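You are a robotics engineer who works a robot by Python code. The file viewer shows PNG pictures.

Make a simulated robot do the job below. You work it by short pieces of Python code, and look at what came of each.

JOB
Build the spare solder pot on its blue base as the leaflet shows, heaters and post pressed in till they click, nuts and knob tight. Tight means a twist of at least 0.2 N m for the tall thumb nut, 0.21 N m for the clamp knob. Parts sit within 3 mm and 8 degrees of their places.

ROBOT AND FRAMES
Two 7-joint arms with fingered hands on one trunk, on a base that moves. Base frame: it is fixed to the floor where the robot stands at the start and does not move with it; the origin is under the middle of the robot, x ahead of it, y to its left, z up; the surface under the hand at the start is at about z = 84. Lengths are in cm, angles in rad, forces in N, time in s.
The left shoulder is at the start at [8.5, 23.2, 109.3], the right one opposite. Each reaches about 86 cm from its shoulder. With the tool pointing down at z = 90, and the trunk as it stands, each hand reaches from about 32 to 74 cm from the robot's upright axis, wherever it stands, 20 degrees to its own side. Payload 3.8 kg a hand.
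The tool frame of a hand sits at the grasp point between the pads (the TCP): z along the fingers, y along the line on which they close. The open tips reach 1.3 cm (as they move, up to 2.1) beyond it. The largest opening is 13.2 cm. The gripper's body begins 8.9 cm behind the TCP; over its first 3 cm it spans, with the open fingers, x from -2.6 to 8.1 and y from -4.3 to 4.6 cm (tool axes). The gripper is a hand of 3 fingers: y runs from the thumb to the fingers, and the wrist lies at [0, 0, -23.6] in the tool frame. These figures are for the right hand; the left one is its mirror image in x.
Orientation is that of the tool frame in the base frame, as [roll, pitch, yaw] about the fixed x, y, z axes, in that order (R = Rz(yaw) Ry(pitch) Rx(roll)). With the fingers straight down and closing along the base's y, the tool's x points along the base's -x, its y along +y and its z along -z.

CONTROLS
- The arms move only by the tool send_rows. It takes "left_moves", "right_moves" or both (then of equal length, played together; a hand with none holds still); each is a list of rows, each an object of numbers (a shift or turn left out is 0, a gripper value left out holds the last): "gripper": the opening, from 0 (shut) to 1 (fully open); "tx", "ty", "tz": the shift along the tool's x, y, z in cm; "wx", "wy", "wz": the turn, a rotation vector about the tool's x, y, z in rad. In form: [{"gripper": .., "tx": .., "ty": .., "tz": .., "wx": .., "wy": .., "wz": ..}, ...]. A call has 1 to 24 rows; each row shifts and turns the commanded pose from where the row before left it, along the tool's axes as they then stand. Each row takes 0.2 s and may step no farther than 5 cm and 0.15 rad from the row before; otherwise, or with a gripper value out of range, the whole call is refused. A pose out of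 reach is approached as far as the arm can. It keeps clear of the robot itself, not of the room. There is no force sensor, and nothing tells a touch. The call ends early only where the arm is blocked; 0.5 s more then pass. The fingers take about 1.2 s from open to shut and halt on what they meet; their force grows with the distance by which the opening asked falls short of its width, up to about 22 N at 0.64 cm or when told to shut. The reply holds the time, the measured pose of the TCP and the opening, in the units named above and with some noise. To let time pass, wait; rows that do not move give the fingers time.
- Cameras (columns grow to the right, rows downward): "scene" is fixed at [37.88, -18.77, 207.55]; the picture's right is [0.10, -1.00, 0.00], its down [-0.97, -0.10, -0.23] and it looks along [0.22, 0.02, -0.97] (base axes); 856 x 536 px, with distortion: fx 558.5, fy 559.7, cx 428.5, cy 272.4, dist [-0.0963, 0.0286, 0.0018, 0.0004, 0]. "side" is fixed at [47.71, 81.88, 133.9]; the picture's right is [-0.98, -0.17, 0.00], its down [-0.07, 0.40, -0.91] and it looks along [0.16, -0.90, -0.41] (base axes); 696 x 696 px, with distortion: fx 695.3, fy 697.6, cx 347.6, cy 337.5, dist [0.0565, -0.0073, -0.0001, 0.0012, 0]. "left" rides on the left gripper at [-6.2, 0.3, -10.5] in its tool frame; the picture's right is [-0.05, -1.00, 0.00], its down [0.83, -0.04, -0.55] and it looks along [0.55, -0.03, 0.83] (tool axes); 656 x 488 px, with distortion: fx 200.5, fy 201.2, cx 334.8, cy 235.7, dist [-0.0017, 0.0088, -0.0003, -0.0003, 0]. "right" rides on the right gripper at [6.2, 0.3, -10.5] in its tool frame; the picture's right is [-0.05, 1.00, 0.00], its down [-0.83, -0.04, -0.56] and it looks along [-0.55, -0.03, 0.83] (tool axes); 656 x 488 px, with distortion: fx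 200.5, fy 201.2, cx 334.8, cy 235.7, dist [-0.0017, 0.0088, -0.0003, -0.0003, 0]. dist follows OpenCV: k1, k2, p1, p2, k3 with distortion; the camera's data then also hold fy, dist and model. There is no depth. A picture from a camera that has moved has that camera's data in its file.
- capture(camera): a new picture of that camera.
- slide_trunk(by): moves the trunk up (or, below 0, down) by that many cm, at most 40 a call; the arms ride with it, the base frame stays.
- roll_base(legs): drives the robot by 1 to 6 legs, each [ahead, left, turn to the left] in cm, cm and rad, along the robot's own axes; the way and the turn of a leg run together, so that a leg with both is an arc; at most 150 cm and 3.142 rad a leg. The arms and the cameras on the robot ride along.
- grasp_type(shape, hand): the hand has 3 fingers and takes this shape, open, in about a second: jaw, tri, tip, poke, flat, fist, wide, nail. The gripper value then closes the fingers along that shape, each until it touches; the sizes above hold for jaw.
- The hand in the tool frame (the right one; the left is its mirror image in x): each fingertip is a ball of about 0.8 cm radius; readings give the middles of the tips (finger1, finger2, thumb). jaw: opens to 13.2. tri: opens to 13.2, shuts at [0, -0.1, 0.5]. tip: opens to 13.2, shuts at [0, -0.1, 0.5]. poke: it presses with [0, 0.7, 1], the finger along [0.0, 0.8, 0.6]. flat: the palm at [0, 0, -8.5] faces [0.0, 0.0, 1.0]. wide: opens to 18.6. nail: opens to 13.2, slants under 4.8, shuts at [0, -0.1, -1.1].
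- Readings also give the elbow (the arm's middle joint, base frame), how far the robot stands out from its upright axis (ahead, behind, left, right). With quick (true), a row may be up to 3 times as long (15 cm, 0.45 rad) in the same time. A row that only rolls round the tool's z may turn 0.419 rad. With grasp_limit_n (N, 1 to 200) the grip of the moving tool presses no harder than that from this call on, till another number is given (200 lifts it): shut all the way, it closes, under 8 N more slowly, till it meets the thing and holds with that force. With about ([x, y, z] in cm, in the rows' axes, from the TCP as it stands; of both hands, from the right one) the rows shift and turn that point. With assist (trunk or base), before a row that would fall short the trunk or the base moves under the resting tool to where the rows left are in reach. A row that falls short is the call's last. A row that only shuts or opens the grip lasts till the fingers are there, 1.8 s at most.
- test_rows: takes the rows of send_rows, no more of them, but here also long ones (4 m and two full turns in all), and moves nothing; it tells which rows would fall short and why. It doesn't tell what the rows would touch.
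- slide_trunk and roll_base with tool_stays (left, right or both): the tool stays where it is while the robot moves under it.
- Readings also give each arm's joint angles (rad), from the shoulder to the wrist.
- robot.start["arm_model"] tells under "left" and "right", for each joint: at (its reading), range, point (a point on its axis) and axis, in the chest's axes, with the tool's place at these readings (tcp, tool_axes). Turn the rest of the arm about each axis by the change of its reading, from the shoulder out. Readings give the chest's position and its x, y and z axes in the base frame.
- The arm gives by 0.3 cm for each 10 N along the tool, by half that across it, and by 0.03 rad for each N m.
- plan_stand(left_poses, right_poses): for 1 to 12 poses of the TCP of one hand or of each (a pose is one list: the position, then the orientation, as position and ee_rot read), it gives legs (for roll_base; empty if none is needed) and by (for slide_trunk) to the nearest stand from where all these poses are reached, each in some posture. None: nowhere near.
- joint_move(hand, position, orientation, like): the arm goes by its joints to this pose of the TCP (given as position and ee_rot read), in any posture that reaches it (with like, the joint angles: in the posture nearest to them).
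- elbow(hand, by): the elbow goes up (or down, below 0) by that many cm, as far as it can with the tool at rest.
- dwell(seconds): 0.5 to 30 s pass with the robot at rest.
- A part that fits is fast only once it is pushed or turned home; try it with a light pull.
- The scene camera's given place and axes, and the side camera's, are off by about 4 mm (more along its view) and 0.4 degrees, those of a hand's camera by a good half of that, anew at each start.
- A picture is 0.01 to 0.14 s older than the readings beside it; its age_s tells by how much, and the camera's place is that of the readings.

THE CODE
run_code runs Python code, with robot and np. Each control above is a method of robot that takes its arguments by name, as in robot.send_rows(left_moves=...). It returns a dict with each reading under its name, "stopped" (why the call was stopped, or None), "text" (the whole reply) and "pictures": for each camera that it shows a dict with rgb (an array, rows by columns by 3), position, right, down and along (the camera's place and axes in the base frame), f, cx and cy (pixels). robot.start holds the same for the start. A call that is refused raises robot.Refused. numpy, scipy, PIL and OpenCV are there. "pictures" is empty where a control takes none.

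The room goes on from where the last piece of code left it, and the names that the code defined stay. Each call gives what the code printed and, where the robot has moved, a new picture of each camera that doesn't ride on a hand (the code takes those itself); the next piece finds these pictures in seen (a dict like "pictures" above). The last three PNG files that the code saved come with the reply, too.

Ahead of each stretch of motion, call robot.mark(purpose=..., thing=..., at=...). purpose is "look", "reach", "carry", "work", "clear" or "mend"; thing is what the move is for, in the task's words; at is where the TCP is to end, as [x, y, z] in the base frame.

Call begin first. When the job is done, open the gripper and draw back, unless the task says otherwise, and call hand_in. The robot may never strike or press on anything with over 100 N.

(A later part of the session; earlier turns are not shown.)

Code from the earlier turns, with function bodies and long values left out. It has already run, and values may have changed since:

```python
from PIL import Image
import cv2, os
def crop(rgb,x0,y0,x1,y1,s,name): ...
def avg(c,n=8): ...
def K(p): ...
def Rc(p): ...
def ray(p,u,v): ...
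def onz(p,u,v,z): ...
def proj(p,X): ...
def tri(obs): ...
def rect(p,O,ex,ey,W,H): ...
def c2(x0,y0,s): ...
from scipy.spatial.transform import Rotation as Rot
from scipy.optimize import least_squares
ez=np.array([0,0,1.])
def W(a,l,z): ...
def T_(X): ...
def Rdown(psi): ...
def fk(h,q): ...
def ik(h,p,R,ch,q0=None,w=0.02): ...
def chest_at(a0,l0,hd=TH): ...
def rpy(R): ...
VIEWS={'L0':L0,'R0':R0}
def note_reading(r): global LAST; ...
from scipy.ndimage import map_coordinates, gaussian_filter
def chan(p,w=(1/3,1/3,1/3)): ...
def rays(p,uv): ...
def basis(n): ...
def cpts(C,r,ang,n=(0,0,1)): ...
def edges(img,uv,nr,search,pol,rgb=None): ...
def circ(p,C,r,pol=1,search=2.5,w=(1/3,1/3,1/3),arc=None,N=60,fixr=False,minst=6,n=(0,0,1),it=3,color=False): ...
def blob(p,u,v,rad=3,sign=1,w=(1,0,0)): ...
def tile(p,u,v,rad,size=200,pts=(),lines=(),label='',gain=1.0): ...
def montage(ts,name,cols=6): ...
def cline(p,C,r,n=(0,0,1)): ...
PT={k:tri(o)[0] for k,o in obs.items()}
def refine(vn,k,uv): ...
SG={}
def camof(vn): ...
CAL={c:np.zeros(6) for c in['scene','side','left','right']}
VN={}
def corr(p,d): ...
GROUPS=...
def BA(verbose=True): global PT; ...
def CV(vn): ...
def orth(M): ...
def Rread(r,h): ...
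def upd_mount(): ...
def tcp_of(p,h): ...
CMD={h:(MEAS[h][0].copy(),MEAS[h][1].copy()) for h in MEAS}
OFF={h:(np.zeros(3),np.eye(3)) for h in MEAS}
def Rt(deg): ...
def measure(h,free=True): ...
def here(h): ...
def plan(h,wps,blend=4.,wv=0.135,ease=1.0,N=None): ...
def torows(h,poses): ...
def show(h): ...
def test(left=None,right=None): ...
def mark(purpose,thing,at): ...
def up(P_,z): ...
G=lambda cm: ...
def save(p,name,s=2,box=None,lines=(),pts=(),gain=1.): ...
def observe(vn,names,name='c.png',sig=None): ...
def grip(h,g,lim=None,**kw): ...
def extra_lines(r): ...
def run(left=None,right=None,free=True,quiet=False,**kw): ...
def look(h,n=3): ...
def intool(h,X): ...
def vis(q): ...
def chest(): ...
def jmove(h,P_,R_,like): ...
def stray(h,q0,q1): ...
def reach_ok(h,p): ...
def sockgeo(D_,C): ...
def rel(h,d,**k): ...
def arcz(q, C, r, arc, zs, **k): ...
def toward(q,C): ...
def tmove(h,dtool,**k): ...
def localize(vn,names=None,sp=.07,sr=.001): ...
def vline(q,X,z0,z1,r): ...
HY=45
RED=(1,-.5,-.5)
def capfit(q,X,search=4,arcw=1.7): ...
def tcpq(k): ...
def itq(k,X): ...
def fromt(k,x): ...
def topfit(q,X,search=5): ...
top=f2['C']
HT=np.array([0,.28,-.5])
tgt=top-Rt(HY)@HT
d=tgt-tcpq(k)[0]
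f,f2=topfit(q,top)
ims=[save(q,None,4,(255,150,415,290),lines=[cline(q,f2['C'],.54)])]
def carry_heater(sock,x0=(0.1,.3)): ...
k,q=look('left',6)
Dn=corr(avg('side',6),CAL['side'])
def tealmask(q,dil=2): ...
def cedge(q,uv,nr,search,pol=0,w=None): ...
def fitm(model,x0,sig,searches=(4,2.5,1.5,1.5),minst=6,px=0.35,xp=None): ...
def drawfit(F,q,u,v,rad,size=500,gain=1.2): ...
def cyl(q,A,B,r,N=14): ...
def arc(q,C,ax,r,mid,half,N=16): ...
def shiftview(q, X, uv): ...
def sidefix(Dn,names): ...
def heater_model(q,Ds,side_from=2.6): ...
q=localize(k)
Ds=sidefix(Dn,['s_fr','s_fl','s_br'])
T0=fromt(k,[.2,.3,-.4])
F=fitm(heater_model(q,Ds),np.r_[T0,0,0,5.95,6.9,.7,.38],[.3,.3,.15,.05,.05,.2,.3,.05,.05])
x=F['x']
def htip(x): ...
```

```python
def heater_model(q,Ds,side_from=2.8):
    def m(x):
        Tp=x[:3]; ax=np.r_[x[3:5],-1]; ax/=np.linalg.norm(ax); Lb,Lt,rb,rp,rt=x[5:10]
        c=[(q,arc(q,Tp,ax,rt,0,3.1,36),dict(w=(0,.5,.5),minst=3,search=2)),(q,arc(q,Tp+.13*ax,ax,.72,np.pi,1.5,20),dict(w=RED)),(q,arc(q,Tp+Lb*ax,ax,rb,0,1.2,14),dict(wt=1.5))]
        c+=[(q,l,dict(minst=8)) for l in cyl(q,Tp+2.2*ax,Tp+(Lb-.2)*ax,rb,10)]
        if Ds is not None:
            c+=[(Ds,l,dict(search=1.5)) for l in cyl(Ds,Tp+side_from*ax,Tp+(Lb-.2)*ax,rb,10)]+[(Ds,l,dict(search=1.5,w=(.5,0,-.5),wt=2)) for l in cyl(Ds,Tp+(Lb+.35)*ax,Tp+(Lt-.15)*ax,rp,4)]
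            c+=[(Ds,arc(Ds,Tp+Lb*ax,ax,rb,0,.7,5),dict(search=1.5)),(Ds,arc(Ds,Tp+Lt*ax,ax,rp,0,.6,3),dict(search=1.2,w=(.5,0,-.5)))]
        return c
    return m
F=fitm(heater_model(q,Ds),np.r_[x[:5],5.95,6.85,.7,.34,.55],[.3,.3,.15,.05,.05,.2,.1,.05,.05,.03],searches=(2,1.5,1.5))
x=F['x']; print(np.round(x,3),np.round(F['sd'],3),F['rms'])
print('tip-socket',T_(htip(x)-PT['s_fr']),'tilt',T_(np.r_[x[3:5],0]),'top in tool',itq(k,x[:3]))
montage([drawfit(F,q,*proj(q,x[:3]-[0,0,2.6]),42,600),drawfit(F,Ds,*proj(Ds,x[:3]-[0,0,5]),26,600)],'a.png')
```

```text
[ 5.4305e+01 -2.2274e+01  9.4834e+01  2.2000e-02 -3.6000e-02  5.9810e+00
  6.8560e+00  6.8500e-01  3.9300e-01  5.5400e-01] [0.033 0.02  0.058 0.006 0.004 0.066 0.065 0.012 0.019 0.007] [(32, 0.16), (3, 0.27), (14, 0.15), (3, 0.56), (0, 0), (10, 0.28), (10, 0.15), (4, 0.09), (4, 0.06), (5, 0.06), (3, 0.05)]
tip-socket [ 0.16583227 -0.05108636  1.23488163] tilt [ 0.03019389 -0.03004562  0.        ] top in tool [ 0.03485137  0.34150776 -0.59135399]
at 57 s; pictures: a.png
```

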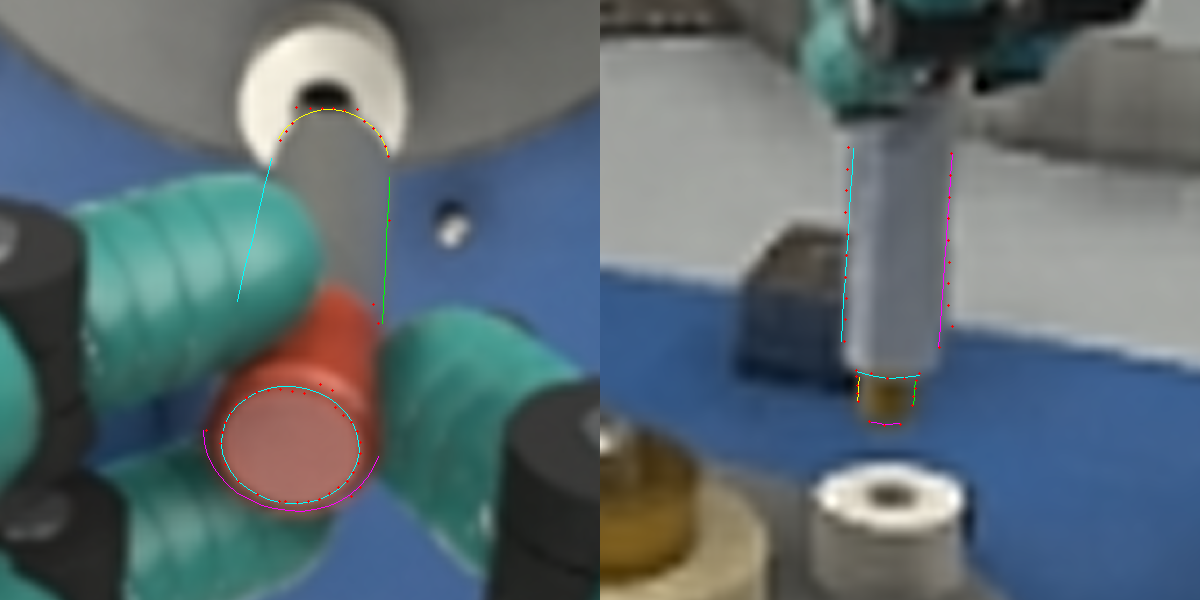

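```python
def rot_to(a,b):
    a=a/np.linalg.norm(a); v=np.cross(a,b); s=np.linalg.norm(v)
    return np.eye(3) if s<1e-9 else Rot.from_rotvec(v/s*np.arctan2(s,a@b)).as_matrix()
def shift_part(h,k,X,Xn,Q=np.eye(3),v=.8,more=(),**kw):
    P_,R_=tcpq(k); d=Xn+Q@(P_-X)-P_
    return plan(h,[dict(d=d,R=OFF[h][1]@Q@CMD[h][1],v=v,b=.1)]+list(more),ease=.5,**kw)
def heat_meas(sock,xt,others,side=True,searches=(2.5,1.5,1.5),name='a.png'):
    k,q=look('left',5); ts=observe(k,others); q=localize(k)
    Ds=sidefix(corr(avg('side',5),CAL['side']),SIDEREF) if side else None
    T0=fromt(k,xt[0]); ax=tcpq(k)[1]@xt[1]
    F=fitm(heater_model(q,Ds),np.r_[T0,ax[:2]/-ax[2],5.98,6.86,.69,.38,.555],[.3,.3,.12,.05,.05,.03,.03,.01,.02,.01],searches=searches)
    x=F['x']; ax=np.r_[x[3:5],-1]; ax/=np.linalg.norm(ax)
    print(k,'top',np.round(T_(x[:3]),2),'tip-socket',np.round(T_(htip(x)-PT[sock]),3),'tilt',np.round(T_(ax)[:2],3),'top in tool',np.round(itq(k,x[:3]),2),'tcp',np.round(T_(tcpq(k)[0]),2),'tcp-cmd',np.round(T_(tcpq(k)[0]-CMD['left'][0]),2),F['rms'])
    montage([drawfit(F,q,*proj(q,x[:3]-[0,0,2.6]),42,450)]+([drawfit(F,Ds,*proj(Ds,x[:3]-[0,0,5]),26,450)] if side else []),name)
    return k,x,ax,(itq(k,x[:3]),tcpq(k)[1].T@ax)
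ax=np.r_[x[3:5],-1]; ax/=np.linalg.norm(ax); xt=(itq(k,x[:3]),tcpq(k)[1].T@ax)
mark('carry','heater to its socket',PT['s_fr']+[0,0,6.5])
run(shift_part('left',k,htip(x),PT['s_fr']+[0,0,.22],rot_to(ax,-ez)),free=False)
SIDEREF=['s_fl','s_br']
k,x,ax,xt=heat_meas('s_fr',xt,['s_fl','s_br','b_fr'])
```

```text
left T [58.36 -9.02 93.15] yaw 45.0 lean [-0.0289  0.0201] meas-cmd [ 0.11 -0.05 -0.11] gap 0.38 q [2.53, 0.46, -1.58, 1.75, -1.07, 1.32, 0.68]
loc L26 [-0.1  -0.07 -0.11] [ 0.0001 -0.0005  0.0003] res 0.27
side shift [[0.0, 0.0], [-0.03, -0.01]]
L26 top [58.13 -8.65 93.82] tip-socket [-0.015 -0.032  0.215] tilt [-0.005 -0.012] top in tool [ 0.02  0.34 -0.6 ] tcp [58.36 -8.87 93.21] tcp-cmd [ 0.11  0.11 -0.06] [(30, 0.18), (4, 0.29), (14, 0.07), (4, 0.78), (0, 0), (10, 0.12), (10, 0.08), (4, 0.04), (4, 0.11), (5, 0.26), (1, 0.11)]
at 58 s; pictures: scene, side, a.png
```

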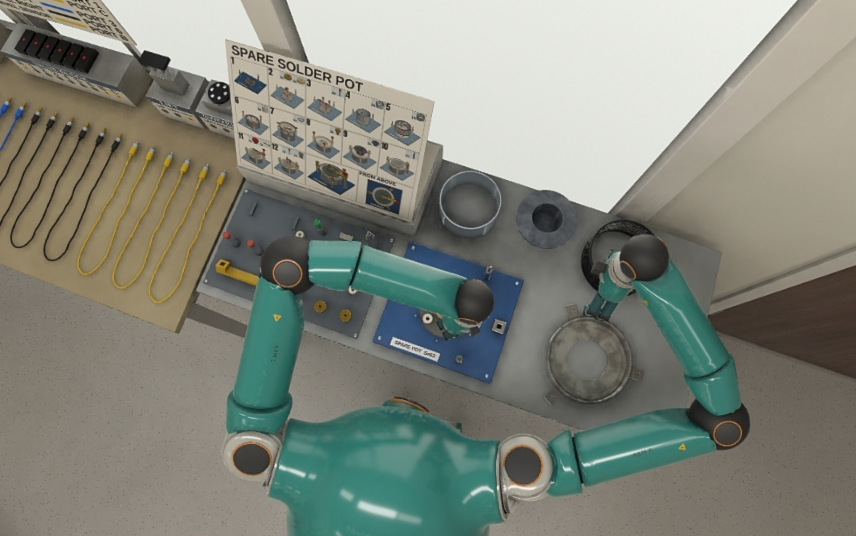

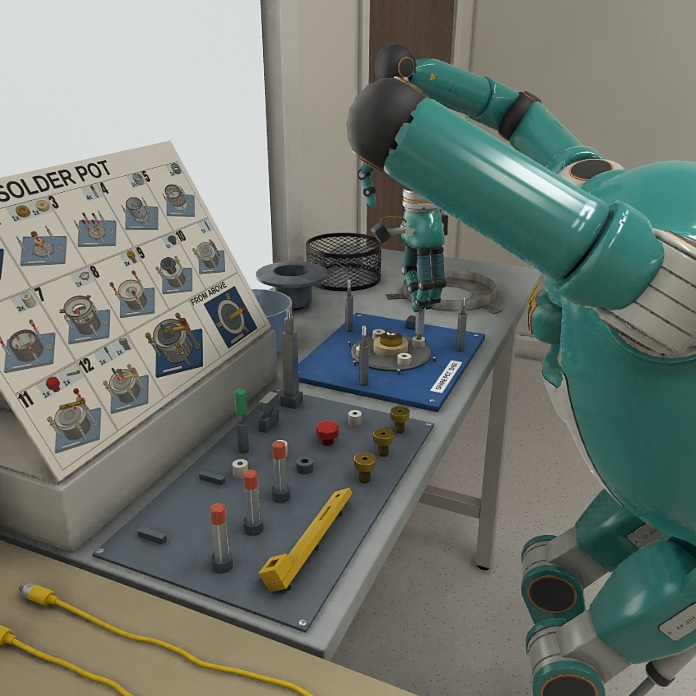

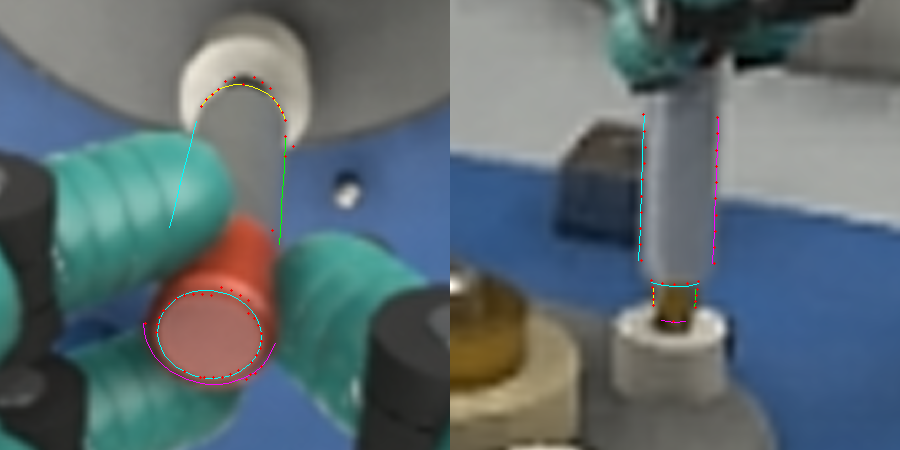

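```python
mark('work','heater: press into its socket',here('left')[0]-[0,0,1.1])
run(shift_part('left',k,htip(x),PT['s_fr']+[0,0,.05],v=.2,more=[dict(d=(0,0,-.9),v=.3)]),free=False)
k,x,ax,xt=heat_meas('s_fr',xt,['s_fl','s_br','b_fr'])
print(LAST['left_fingertips'])
```

```text
left T [58.55 -8.97 92.26] yaw 44.9 lean [-0.0266  0.0218] meas-cmd [ 0.29 -0.03  0.05] gap 0.39 q [2.52, 0.46, -1.59, 1.76, -1.09, 1.3, 0.69]
loc L27 [-0.21 -0.01  0.04] [-0.0005 -0.0001 -0.0005] res 0.5
side shift [[0.01, -0.0], [-0.02, -0.0]]
L27 top [58.14 -8.65 92.84] tip-socket [ 0.    -0.008 -0.772] tilt [-0.004 -0.01 ] top in tool [ 0.03  0.34 -0.59] tcp [58.38 -8.85 92.23] tcp-cmd [0.12 0.09 0.03] [(33, 0.14), (4, 0.28), (11, 0.1), (9, 0.1), (1, 0.29), (10, 0.12), (10, 0.09), (0, 0), (0, 0), (5, 0.04), (0, 0)]
[[-1.25, 1.02, 0.55], [1.17, 0.71, 0.47], [0.01, -0.93, 0.42]]
at 59 s; pictures: scene, side, a.png
```

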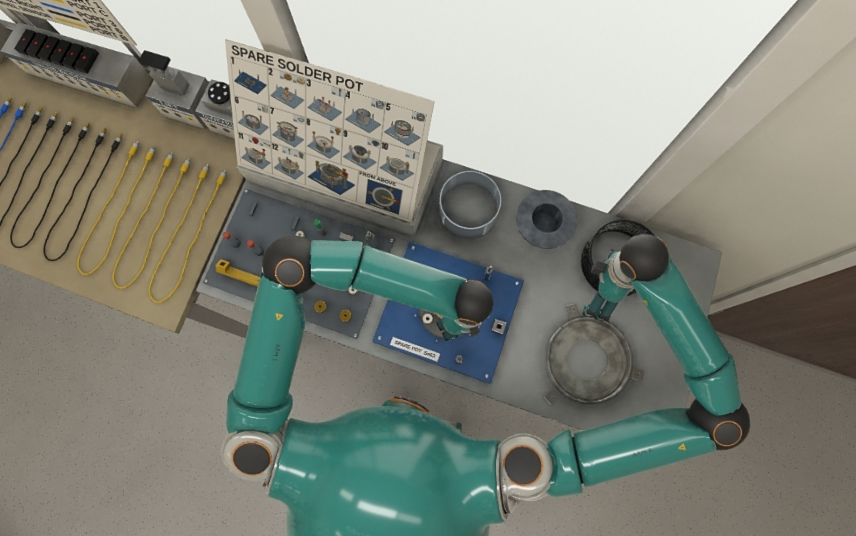

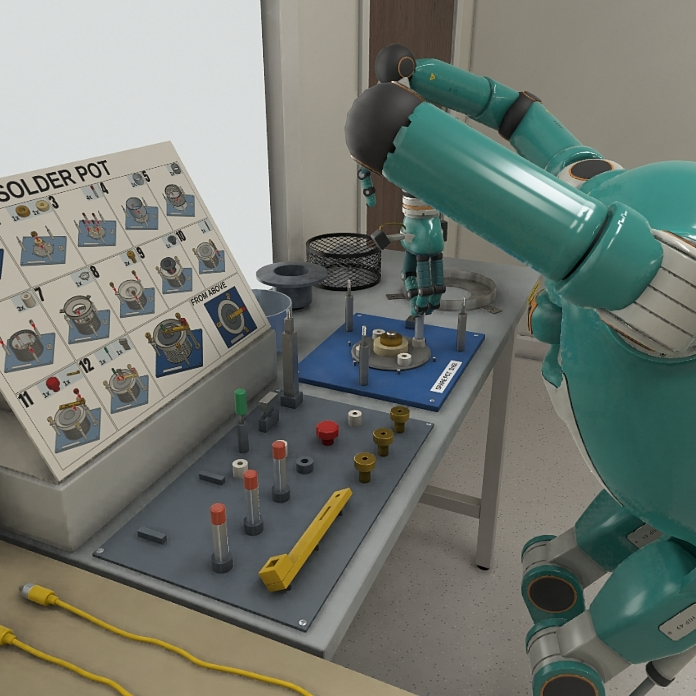

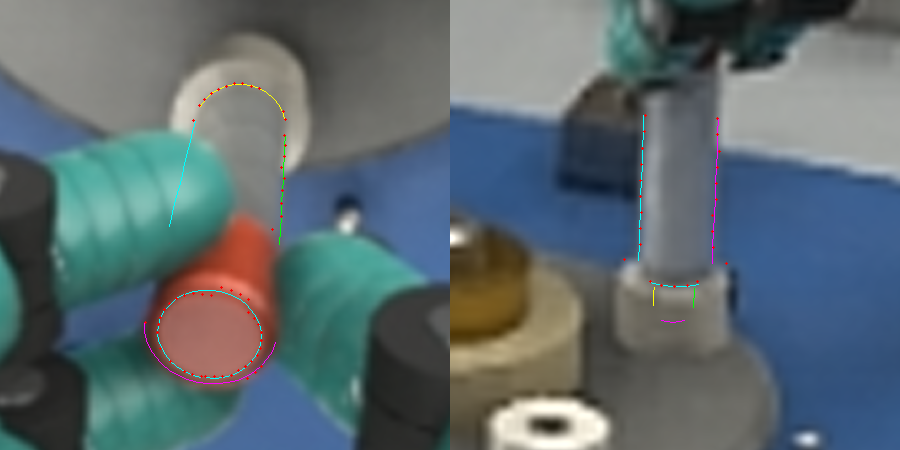

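```python
run(rel('left',(0,0,-.75),v=.25),free=False)
k,x,ax,xt=heat_meas('s_fr',xt,['s_fl','s_br','b_fr'])
print(LAST['left_fingertips'])
```

```text
left T [58.44 -9.05 92.07] yaw 45.1 lean [-0.0248  0.0225] meas-cmd [ 0.17 -0.1   0.61] gap 0.44 q [2.52, 0.45, -1.59, 1.75, -1.1, 1.3, 0.7]
loc L28 [-0.07 -0.09  0.08] [-0.0002 -0.0003  0.0001] res 0.29
side shift [[-0.0, 0.0], [-0.02, -0.01]]
L28 top [58.1  -8.72 92.76] tip-socket [ 0.004  0.01  -0.854] tilt [0.002 0.003] top in tool [ 0.03  0.41 -0.79] tcp [58.4  -8.97 91.96] tcp-cmd [ 0.13 -0.02  0.5 ] [(29, 0.08), (2, 0.45), (12, 0.1), (8, 0.1), (1, 0.03), (10, 0.13), (8, 0.1), (0, 0), (0, 0), (5, 0.12), (0, 0)]
[[-1.17, 1.04, 0.51], [1.21, 0.72, 0.42], [0.01, -0.71, 0.31]]
at 60 s; pictures: scene, side, a.png
```

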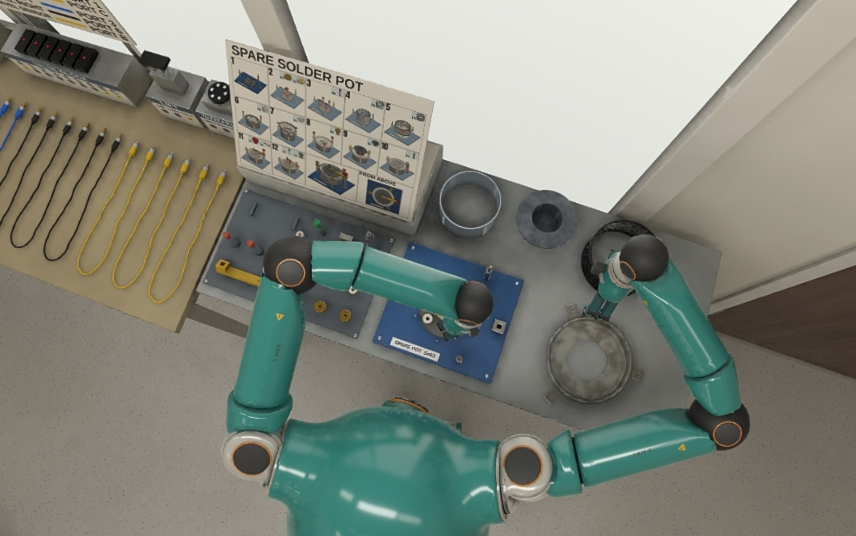

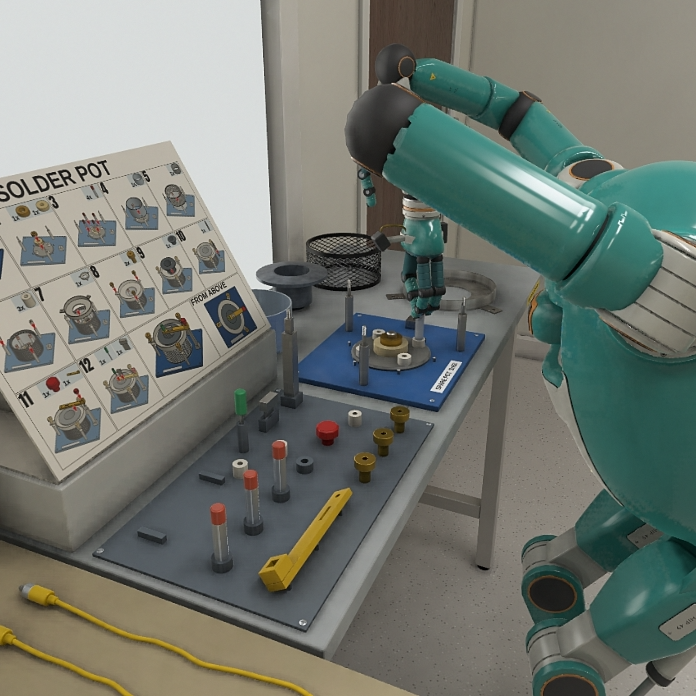

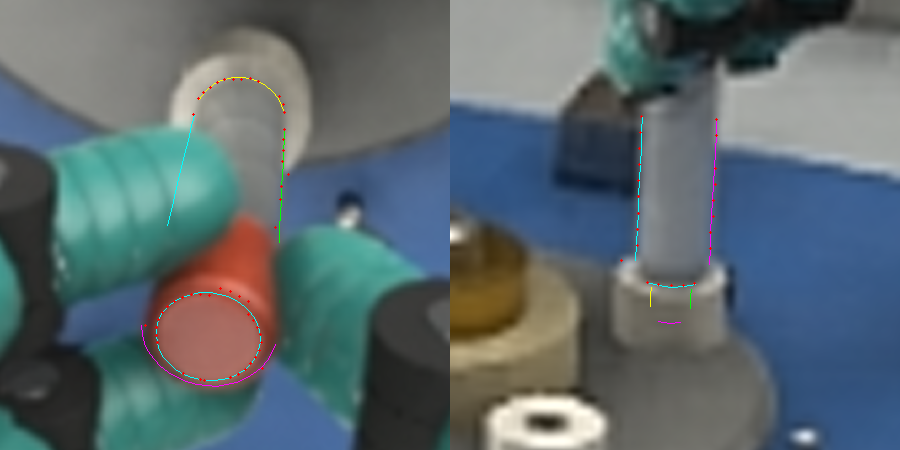

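```python
mark('work','heater: light pull to check the click',here('left')[0]+[0,0,.9])
run(rel('left',(0,0,.92),v=.35),free=False)
k,x,ax,xt=heat_meas('s_fr',xt,['s_fl','s_br','b_fr'])
print(LAST['left_fingertips'])
```

```text
left T [58.42 -9.06 92.12] yaw 45.0 lean [-0.0273  0.026 ] meas-cmd [ 0.15 -0.12 -0.25] gap 0.4 q [2.52, 0.45, -1.59, 1.75, -1.09, 1.3, 0.7]
loc L29 [-0.13 -0.07 -0.01] [-0.0002 -0.0002 -0.0002] res 0.35
side shift [[-0.0, 0.0], [-0.02, 0.0]]
L29 top [58.11 -8.68 92.79] tip-socket [ 0.004  0.006 -0.82 ] tilt [ 0.001 -0.003] top in tool [ 0.01  0.38 -0.67] tcp [58.36 -8.92 92.1 ] tcp-cmd [ 0.1   0.02 -0.27] [(29, 0.17), (3, 0.48), (12, 0.09), (9, 0.16), (1, 0.21), (10, 0.06), (8, 0.21), (0, 0), (0, 0), (5, 0.11), (0, 0)]
[[-1.24, 1.04, 0.5], [1.19, 0.61, 0.42], [0.04, -0.83, 0.35]]
at 61 s; pictures: scene, side, a.png
```

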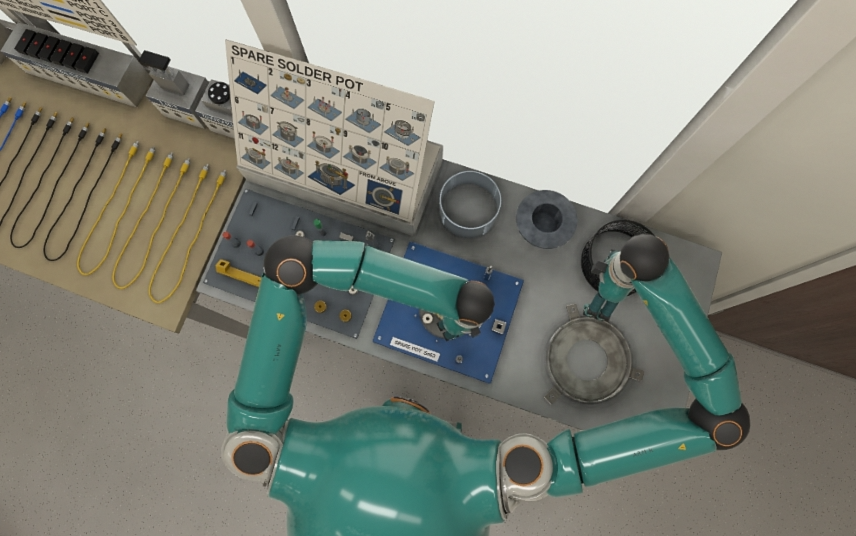

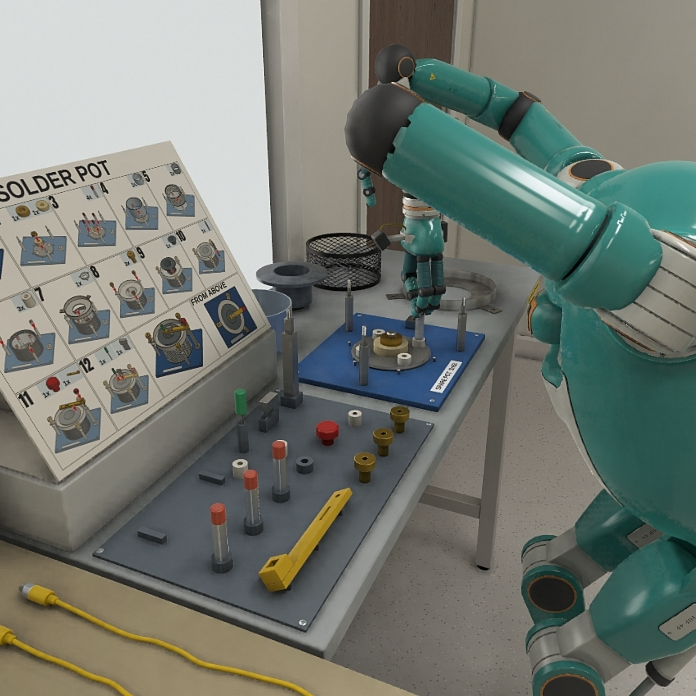

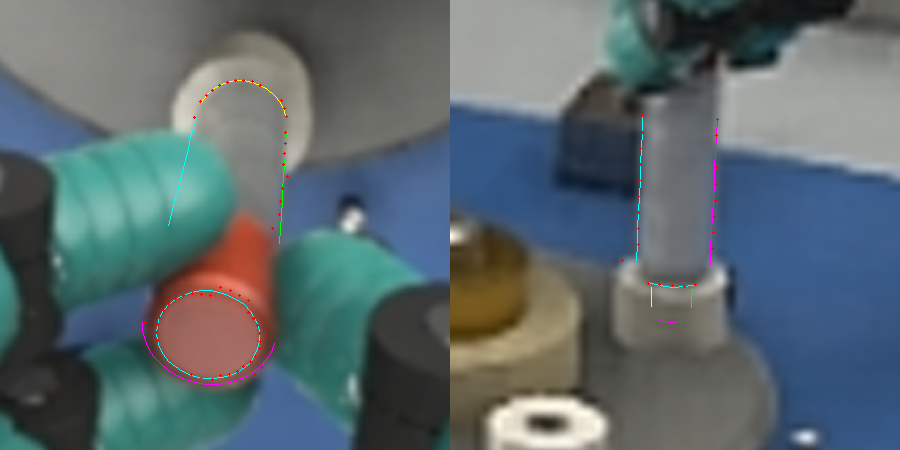

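```python
def next_heater(hk,vis_):
    global k,q,xt
    mark('clear','heater',here('left')[0]+[0,0,6])
    grip('left',G(3.4))
    tg=up(PT[hk],93.9)-Rt(HY)@np.r_[HT[:2],0]
    mark('reach','next heater',tg)
    if not run(plan('left',[dict(d=(0,0,6),v=2.5,b=3),dict(p=up(tg,98),R=Rt(HY),v=4.3,b=3),dict(p=tg,v=2)])): return False
    k,q=look('left',4)
    f,f2=topfit(q,up(PT[hk],91.46)); top=f2['C']; print(k,hk,np.round(T_(top),2),round(f2['r'],2),round(f2['rms'],2),np.round(itq(k,top),2))
    if np.linalg.norm((top-PT[hk])[:2])>.45 or f2['rms']>.3: save(q,'a.png'); return False
    tgt=top-Rt(HY)@HT; mark('reach','heater',tgt)
    run(plan('left',[dict(d=tgt-tcpq(k)[0],R=Rt(HY),v=1.2)],ease=.5),free=False)
    k,q=look('left'); f,f2=topfit(q,top); print(k,np.round(itq(k,f2['C']),2),round(f2['r'],2),round(f2['rms'],2))
    if np.linalg.norm((itq(k,f2['C'])-HT)[:2])>.3 or f2['rms']>.3: save(q,'a.png'); return False
    grip('left',0,lim=16); dw=robot.capture(camera='left')
    xt=(np.array([.03,.34,itq(k,f2['C'])[2]-.1]),np.array([0,0,1.])); return True
def carry_heater(sock,x0=(0.05,.2)):
    P_=here('left')[0]; tg=up(PT[sock],93.75)-Rt(HY)@np.r_[x0,0]
    mark('carry','heater to its socket',tg)
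    return run(plan('left',[dict(d=W(0,0,1.8),v=.9,b=0),dict(p=up(P_,102.5),v=3.2),dict(p=up(tg,102.5),R=Rt(HY),v=4.3,b=2.5),dict(p=tg,v=2)]))
if next_heater('h3',[]):
    carry_heater('s_br'); print(LAST['left_fingertips'])
    SIDEREF=['s_fl','s_br']
    k,x,ax,xt=heat_meas('s_br',xt,['s_bl','s_br'],searches=(4,2.5,1.5,1.5))
    save(CV(k),'b.png',2,(130,40,540,330),pts=vis(CV(k)))
```

```text
left gap 3.31 tips [[-1.11, 2.56, 0.49], [1.15, 2.63, 0.45], [0.01, -2.63, 0.47]]
left T [60.27 34.36 94.  ] yaw 45.1 lean [0.0006 0.0025] meas-cmd [ 0.22 -0.04  0.04] gap 3.32 q [2.28, 1.6, -1.66, 1.94, -1.26, 1.51, -0.24]
L30 h3 [60.11 34.35 91.46] 0.54 0.1 [0.12 0.1  2.54]
left T [60.26 34.21 91.06] yaw 45.1 lean [-0.0006  0.0024] meas-cmd [0.17 0.02 0.15] gap 3.32 q [2.22, 1.59, -1.67, 1.97, -1.3, 1.44, -0.22]
L31 [ 0.05  0.27 -0.4 ] 0.55 0.16
left gap 0.37 tips [[-1.18, 1.33, 0.54], [1.17, 0.81, 0.45], [0.04, -1.05, 0.4]]
left T [65.22 -8.79 93.46] yaw 45.0 lean [ 0.0001 -0.0014] meas-cmd [ 0.08 -0.03 -0.25] gap 0.17 q [2.5, 0.44, -1.6, 1.52, -1.09, 1.36, 0.5]
[[-1.23, 1.3, 0.53], [1.28, 0.5, 0.48], [0.05, -0.74, 0.35]]
loc L32 [-0.04  0.01 -0.1 ] [ 0.0001 -0.0002  0.    ] res 0.07
side shift [[0.01, 0.0], [-0.08, 0.04]]
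L32 top [64.87 -8.24 94.19] tip-socket [-0.022 -0.029  0.6  ] tilt [ 0.044 -0.07 ] top in tool [-0.09  0.6  -0.65] tcp [65.22 -8.73 93.54] tcp-cmd [ 0.07  0.03 -0.16] [(31, 0.17), (4, 0.79), (14, 0.15), (6, 1.25), (2, 0.8), (10, 0.33), (9, 0.09), (4, 0.06), (4, 0.11), (5, 0.32), (0, 0)]
at 73 s; pictures: scene, side, a.png, b.png
```

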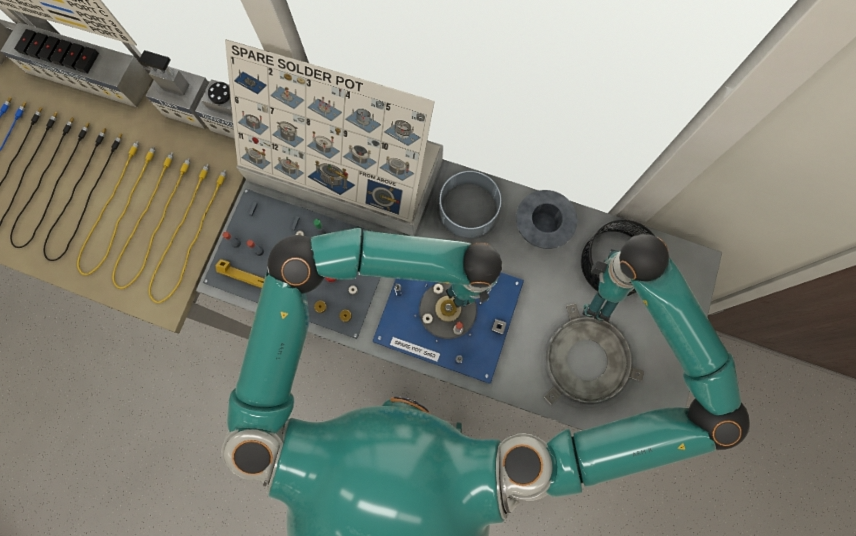

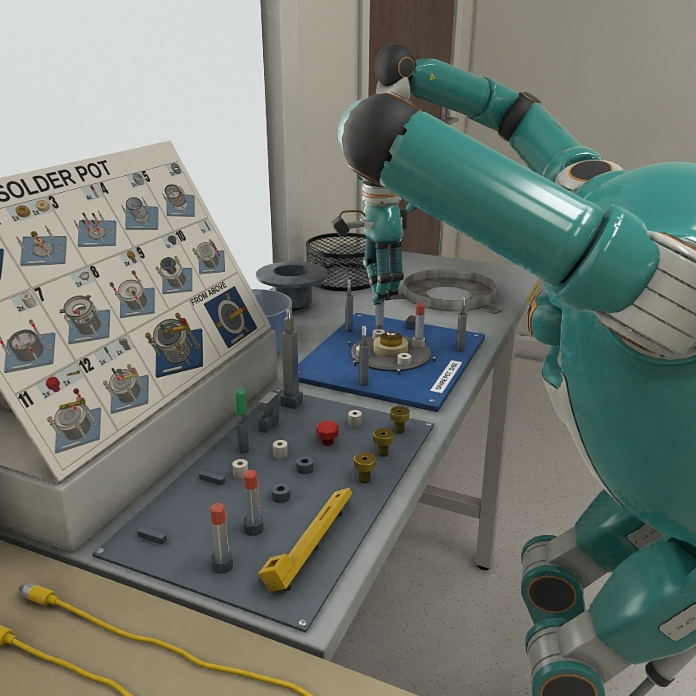

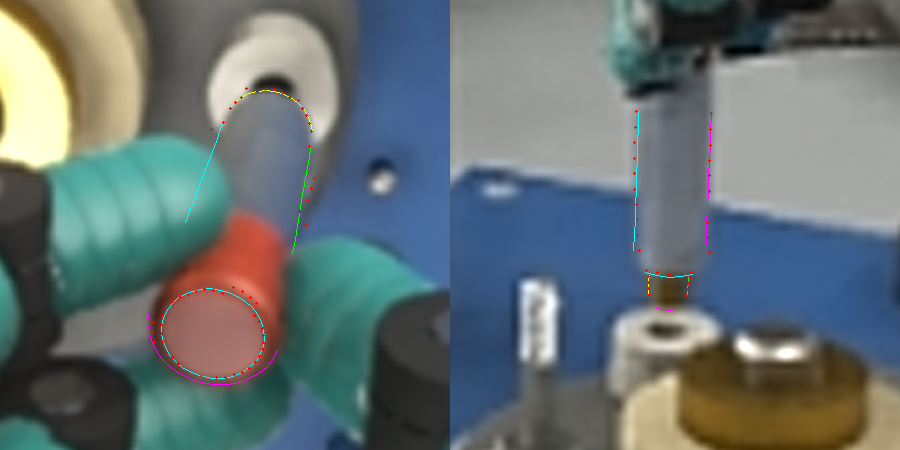

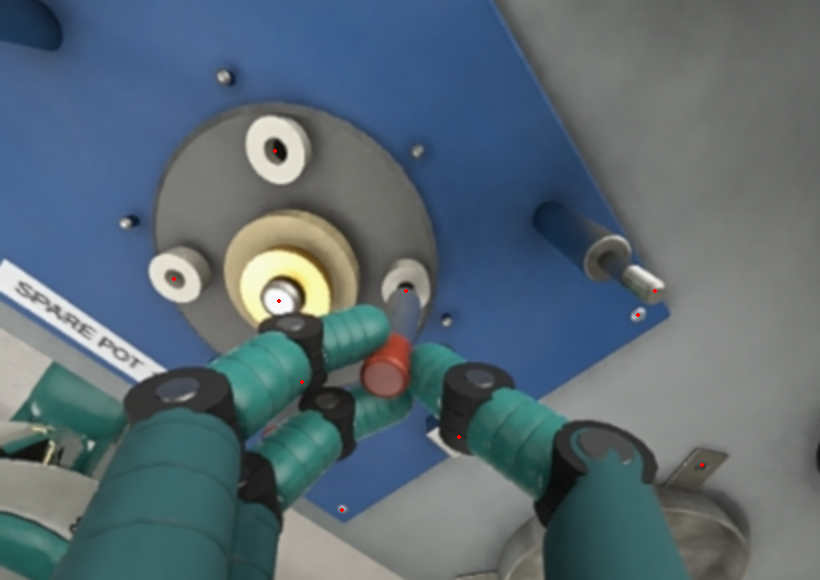

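```python
def heat_align(sock,others):
    global k,x,ax,xt
    mark('carry','heater to its socket',PT[sock]+[0,0,6.5])
    run(shift_part('left',k,htip(x),PT[sock]+[0,0,.22],rot_to(ax,-ez)),free=False,quiet=True)
    k,x,ax,xt=heat_meas(sock,xt,others)
def heat_insert(sock,others):
    global k,x,ax,xt
    mark('work','heater: press into its socket',here('left')[0]-[0,0,1.8])
    run(shift_part('left',k,htip(x),PT[sock]+[0,0,.05],rot_to(ax,-ez),v=.2,more=[dict(d=(0,0,-.6),v=.3)]),free=False,quiet=True)
    k,x,ax,xt=heat_meas(sock,xt,[o for o in others if o!=sock])
    e=htip(x)-PT[sock]
    if not(e[2]<-.35 and np.linalg.norm(e[:2])<.12): print('NOT IN'); return False
    run(rel('left',(0,0,-1.1),v=.28),free=False,quiet=True)
    k,x,ax,xt=heat_meas(sock,xt,[o for o in others if o!=sock],name='b.png'); z1=x[2]; load=(tcpq(k)[0]-CMD['left'][0])[2]+.08
    mark('work','heater: light pull to check the click',here('left')[0]+[0,0,load+.35])
    run(rel('left',(0,0,load+.35),v=.35),free=False,quiet=True)
    k,x,ax,xt=heat_meas(sock,xt,[o for o in others if o!=sock],name='c.png'); print('rise',x[2]-z1,LAST['left_fingertips'])
    return True
heat_align('s_br',['s_bl','s_br','s_fl','b_fr'])
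```

```text
loc L33 [-0.12 -0.11 -0.01] [ 0.     -0.0002  0.0001] res 0.32
side shift [[0.01, 0.0], [-0.14, 0.02]]
L33 top [65.13 -8.64 93.86] tip-socket [-0.063  0.013  0.243] tilt [ 0.    -0.006] top in tool [-0.04  0.61 -0.57] tcp [65.5  -9.06 93.24] tcp-cmd [ 0.06  0.11 -0.06] [(26, 0.17), (4, 1.0), (14, 0.07), (5, 0.13), (2, 0.16), (10, 0.17), (10, 0.15), (4, 0.07), (4, 0.01), (5, 0.13), (0, 0)]
at 74 s; pictures: scene, side, a.png
```

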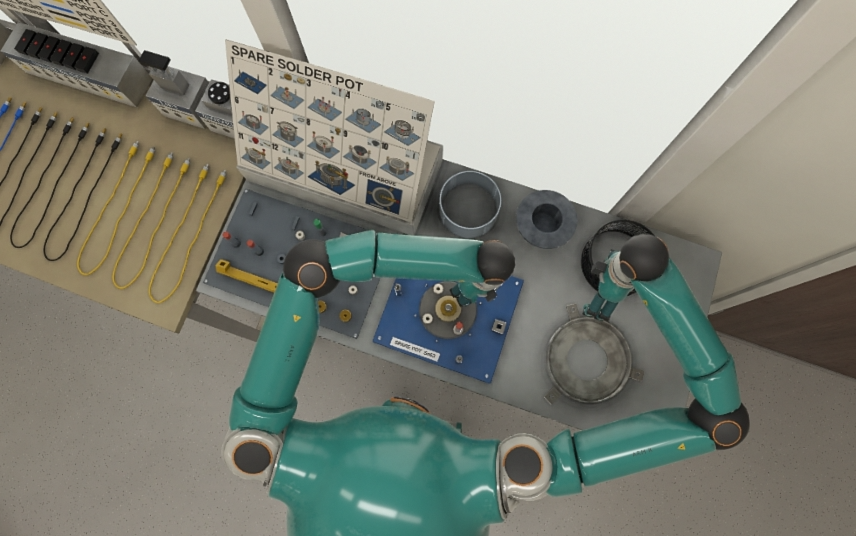

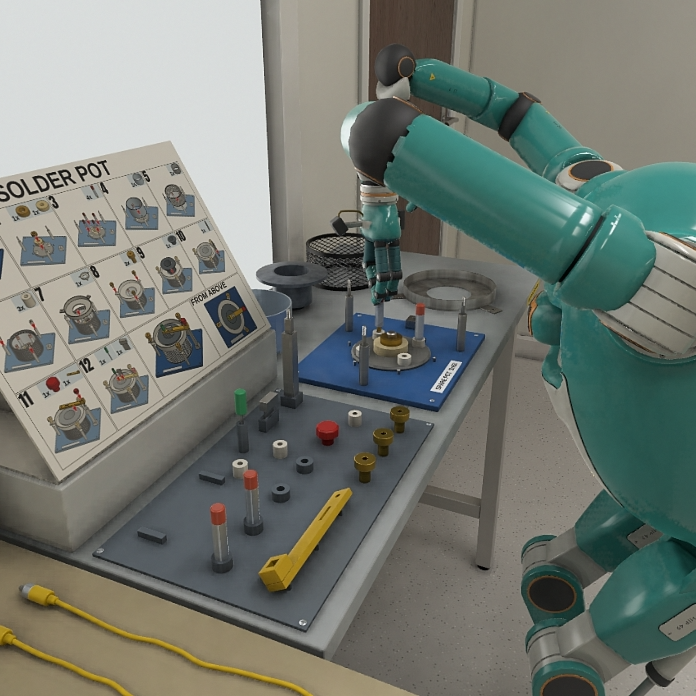

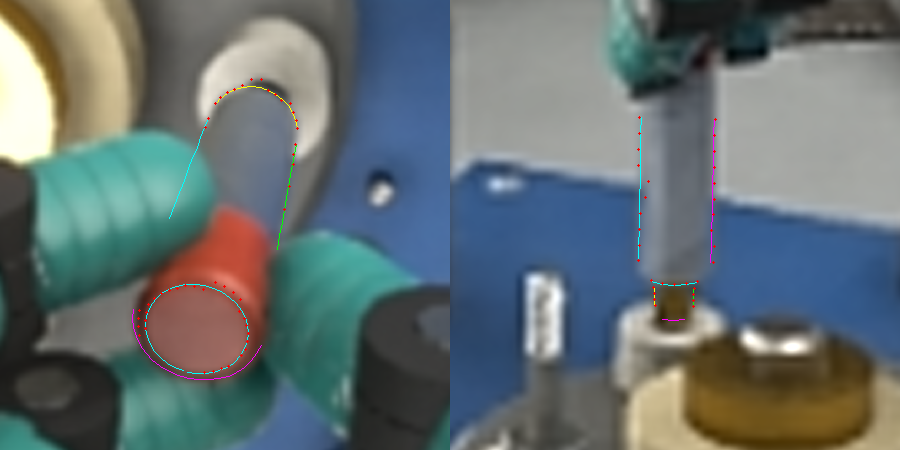

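```python
heat_insert('s_br',['s_bl','s_br','s_fl','b_fr'])
montage([Image.open(n).resize((600,300)) for n in('a.png','b.png','c.png')],'m.png',2)
for n in('a.png','b.png','c.png'): os.remove(n)
```

```text
loc L34 [-0.06 -0.05 -0.05] [ 0.0002  0.0001 -0.0003] res 0.17
side shift [[0.02, 0.0], [-0.08, 0.1]]
L34 top [65.28 -8.72 93.05] tip-socket [-0.009  0.003 -0.564] tilt [-0.014  0.004] top in tool [-0.02  0.56 -0.49] tcp [65.64 -9.09 92.51] tcp-cmd [0.13 0.12 0.01] [(29, 0.33), (4, 0.56), (11, 0.06), (8, 0.15), (2, 0.17), (10, 0.14), (10, 0.1), (0, 0), (0, 0), (5, 0.95), (1, 1.28)]
loc L35 [-0.15  0.02 -0.03] [-0.0003 -0.0006  0.0003] res 0.19
side shift [[0.02, 0.0], [-0.16, 0.12]]
L35 top [65.3  -8.71 92.54] tip-socket [-0.081 -0.051 -1.071] tilt [-0.028 -0.006] top in tool [-0.09  0.6  -0.55] tcp [65.63 -9.15 91.94] tcp-cmd [0.13 0.07 0.54] [(28, 0.75), (5, 0.78), (11, 0.11), (6, 0.09), (2, 0.11), (10, 0.06), (10, 0.16), (0, 0), (0, 0), (5, 0.05), (0, 0)]
loc L36 [ 0.01 -0.1  -0.03] [ 0.0002  0.0003 -0.    ] res 0.18
side shift [[0.01, 0.0], [-0.23, 0.17]]
L36 top [65.17 -8.72 92.72] tip-socket [-0.02  -0.03  -0.886] tilt [-0.  0.] top in tool [-0.03  0.63 -0.56] tcp [65.57 -9.14 92.11] tcp-cmd [ 0.07  0.08 -0.26] [(28, 0.24), (4, 0.24), (10, 0.15), (8, 0.05), (2, 0.13), (10, 0.11), (10, 0.18), (0, 0), (0, 0), (5, 0.48), (1, 0.43)]
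rise 0.18398719828181243 [[-1.21, 1.24, 0.5], [1.19, 0.46, 0.36], [-0.02, -0.68, 0.39]]
at 77 s; pictures: scene, side, m.png
```

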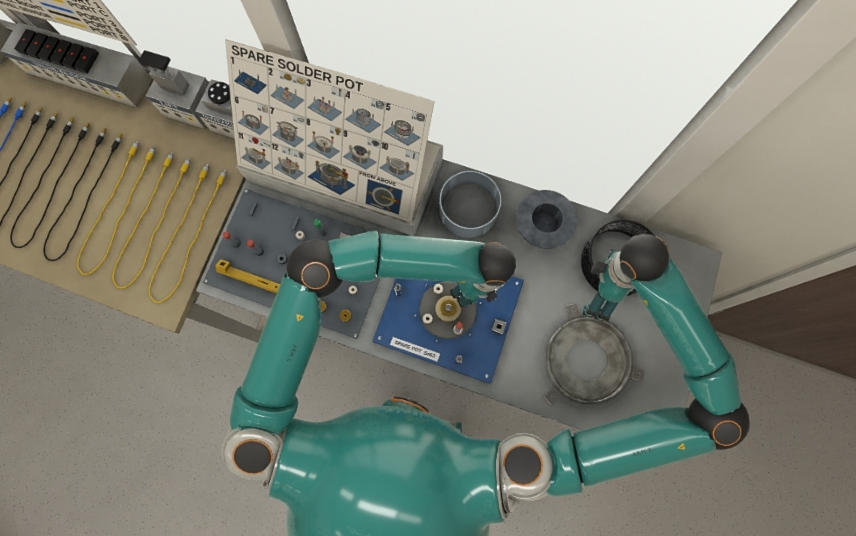

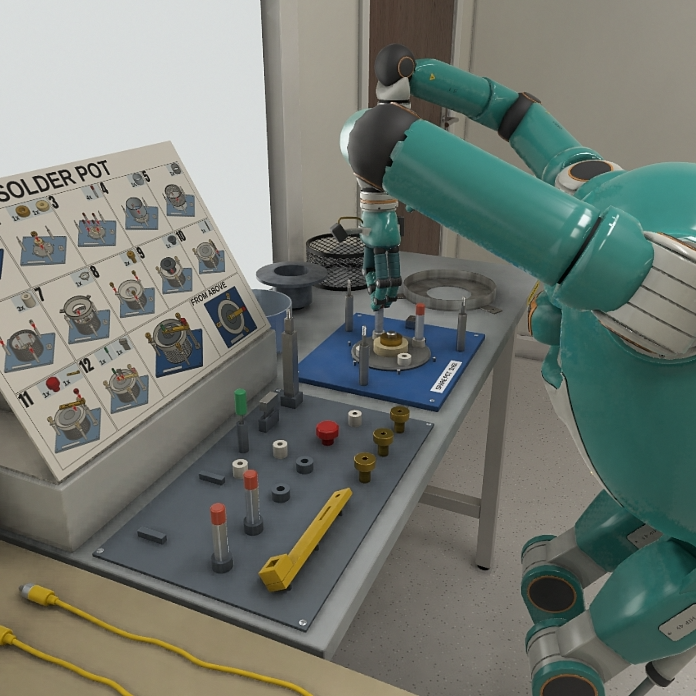

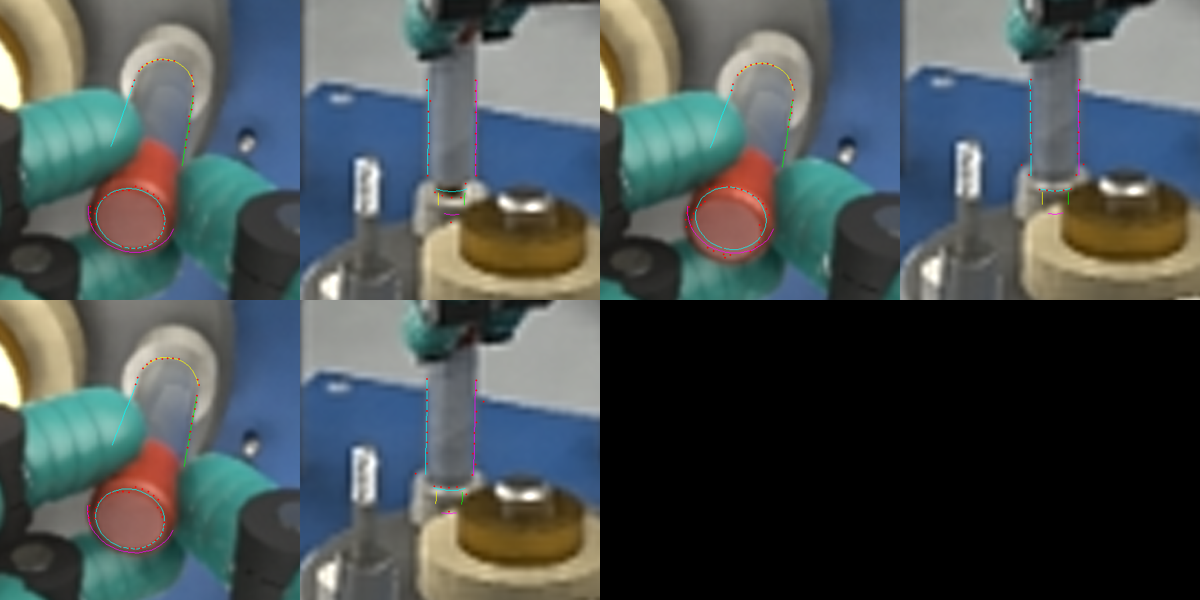

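```python
import inspect
def fitm(model,x0,sig,searches=(4,2.5,1.5,1.5),minst=6,px=0.35,xp=None):
    x=np.array(x0,float); xp=np.array(x0 if xp is None else xp,float); sig=np.array(sig,float)
    for se in searches:
        dat=[]
        for c in model(x):
            q,X=c[:2]; o=c[2] if len(c)>2 else {}; uv=proj(q,X); tg=np.gradient(uv,axis=0); tg/=np.linalg.norm(tg,axis=1)[:,None]+1e-9; nr=np.c_[tg[:,1],-tg[:,0]]
            off,st=cedge(q,uv,nr,min(se,o.get('search',99)),w=o.get('w')); E=uv+off[:,None]*nr; H,Wd=q['rgb'].shape[:2]
            if '_tm' not in q: q['_tm']=tealmask(q,1 if q['f']>400 else 2)
            iu=E.round().astype(int); ins=(iu[:,0]>2)&(iu[:,0]<Wd-3)&(iu[:,1]>2)&(iu[:,1]<H-3)
            ok=ins&(st>o.get('minst',minst))
            if not o.get('nomask'): ok&=(q['_tm'][iu[:,1].clip(0,H-1),iu[:,0].clip(0,Wd-1)]==0)
            sp=np.linalg.norm(np.diff(uv,axis=0),axis=1).mean(); dat.append((E,nr,ok,o.get('wt',1)*np.sqrt(min(1,sp/2.5))))
        def res(x,raw=False):
            r=[np.sum((proj(c[0],c[1])-E)*nr,1)[ok] for c,(E,nr,ok,wt) in zip(model(x),dat)]
            if raw: return r
            e=np.concatenate([np.sign(a)*np.sqrt(np.log1p((a/pxx)**2))*d[3] for a,d in zip(r,dat)])
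            return np.r_[e,(x-xp)/sig]
        pxx=max(px,se*.25 if se>1.6 else 0)
        s=least_squares(res,x,x_scale=sig); x=s.x
    sd=np.sqrt(np.diag(np.linalg.inv(s.jac.T@s.jac))); r=res(x,True)
    return dict(x=x,sd=sd,rms=[(len(a),round(float(np.median(abs(a))),2)) if len(a) else (0,0) for a in r],cur=model(x),dat=dat)
def heater_model(q,Ds,side_from=2.8):
    def m(x):
        Tp=x[:3]; ax=np.r_[x[3:5],-1]; ax/=np.linalg.norm(ax); Lb,Lt,rb,rp,rt=x[5:10]
        c=[(q,arc(q,Tp,ax,rt,0,3.1,36),dict(w=(0,.5,.5),minst=3,search=1.5,wt=.6)),(q,arc(q,Tp+.13*ax,ax,.72,np.pi,1.7,24),dict(w=RED,nomask=True,search=5)),(q,arc(q,Tp+Lb*ax,ax,rb,0,1.2,14),dict(wt=1.5))]
        c+=[(q,l,dict(minst=8,search=1.5)) for l in cyl(q,Tp+2.2*ax,Tp+(Lb-.2)*ax,rb,10)]
        if Ds is not None:
            c+=[(Ds,l,dict(search=1.5)) for l in cyl(Ds,Tp+side_from*ax,Tp+(Lb-.2)*ax,rb,10)]
            if Tp[2]-Lt>86.8: c+=[(Ds,l,dict(search=1.5,w=(.5,0,-.5),wt=2)) for l in cyl(Ds,Tp+(Lb+.35)*ax,Tp+(Lt-.15)*ax,rp,4)]
            else: c+=[(Ds,l,dict(minst=999)) for l in cyl(Ds,Tp+(Lb+.35)*ax,Tp+(Lt-.15)*ax,rp,4)]
            c+=[(Ds,arc(Ds,Tp+Lb*ax,ax,rb,0,.7,5),dict(search=1.5))]
        return c
    return m
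HT=np.array([.2,.36,-.5])
if next_heater('h2',[]):
    carry_heater('s_bl'); print(LAST['left_fingertips'])
    SIDEREF=['s_fl']
    k,x,ax,xt=heat_meas('s_bl',xt,['s_bl','s_fl'],side=False,searches=(5,3,1.5,1.5))
    Dn=corr(avg('side',5),CAL['side']); kr,qr=look('right',5)
    montage([tile(Dn,*proj(Dn,PT['s_bl']+[0,0,3]),30,450),tile(qr,*proj(qr,PT['s_bl']+[0,0,3]),30,450),tile(CV(k),335,190,140,450,pts=vis(CV(k)))],'b.png')
```

```text
left gap 3.45 tips [[-1.21, 2.48, 0.57], [1.21, 2.72, 0.51], [-0.02, -2.62, 0.3]]
left T [60.52 40.48 94.25] yaw 45.0 lean [-0.0045 -0.0013] meas-cmd [0.19 0.11 0.11] gap 3.46 q [2.31, 1.65, -1.74, 1.81, -1.26, 1.52, -0.44]
L37 h2 [60.08 40.46 91.46] 0.54 0.11 [0.32 0.29 2.8 ]
left T [60.34 40.23 90.88] yaw 45.0 lean [0.0027 0.0022] meas-cmd [ 0.05 -0.    0.02] gap 3.46 q [2.25, 1.66, -1.75, 1.85, -1.3, 1.44, -0.42]
L38 [ 0.11  0.41 -0.58] 0.54 0.1
left gap 0.53 tips [[-1.29, 1.18, 0.48], [1.17, 0.52, 0.37], [0.05, -0.93, 0.34]]
left T [65.35 -1.9  93.71] yaw 44.9 lean [0.0026 0.0024] meas-cmd [ 0.19 -0.08  0.06] gap 0.37 q [2.48, 0.63, -1.64, 1.69, -1.11, 1.34, 0.46]
[[-1.29, 1.18, 0.48], [1.21, 0.46, 0.4], [0.01, -0.88, 0.25]]
loc L39 [-0.08 -0.05  0.01] [-0.      0.0003 -0.0016] res 4.02
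L39 top [65.01 -1.48 94.38] tip-socket [0.213 0.044 0.78 ] tilt [ 0.055 -0.013] top in tool [-0.04  0.46 -0.7 ] tcp [65.32 -1.82 93.67] tcp-cmd [0.15 0.   0.03] [(27, 0.33), (20, 0.09), (13, 0.98), (10, 0.14), (2, 0.78)]
at 90 s; pictures: scene, side, a.png, b.png
```

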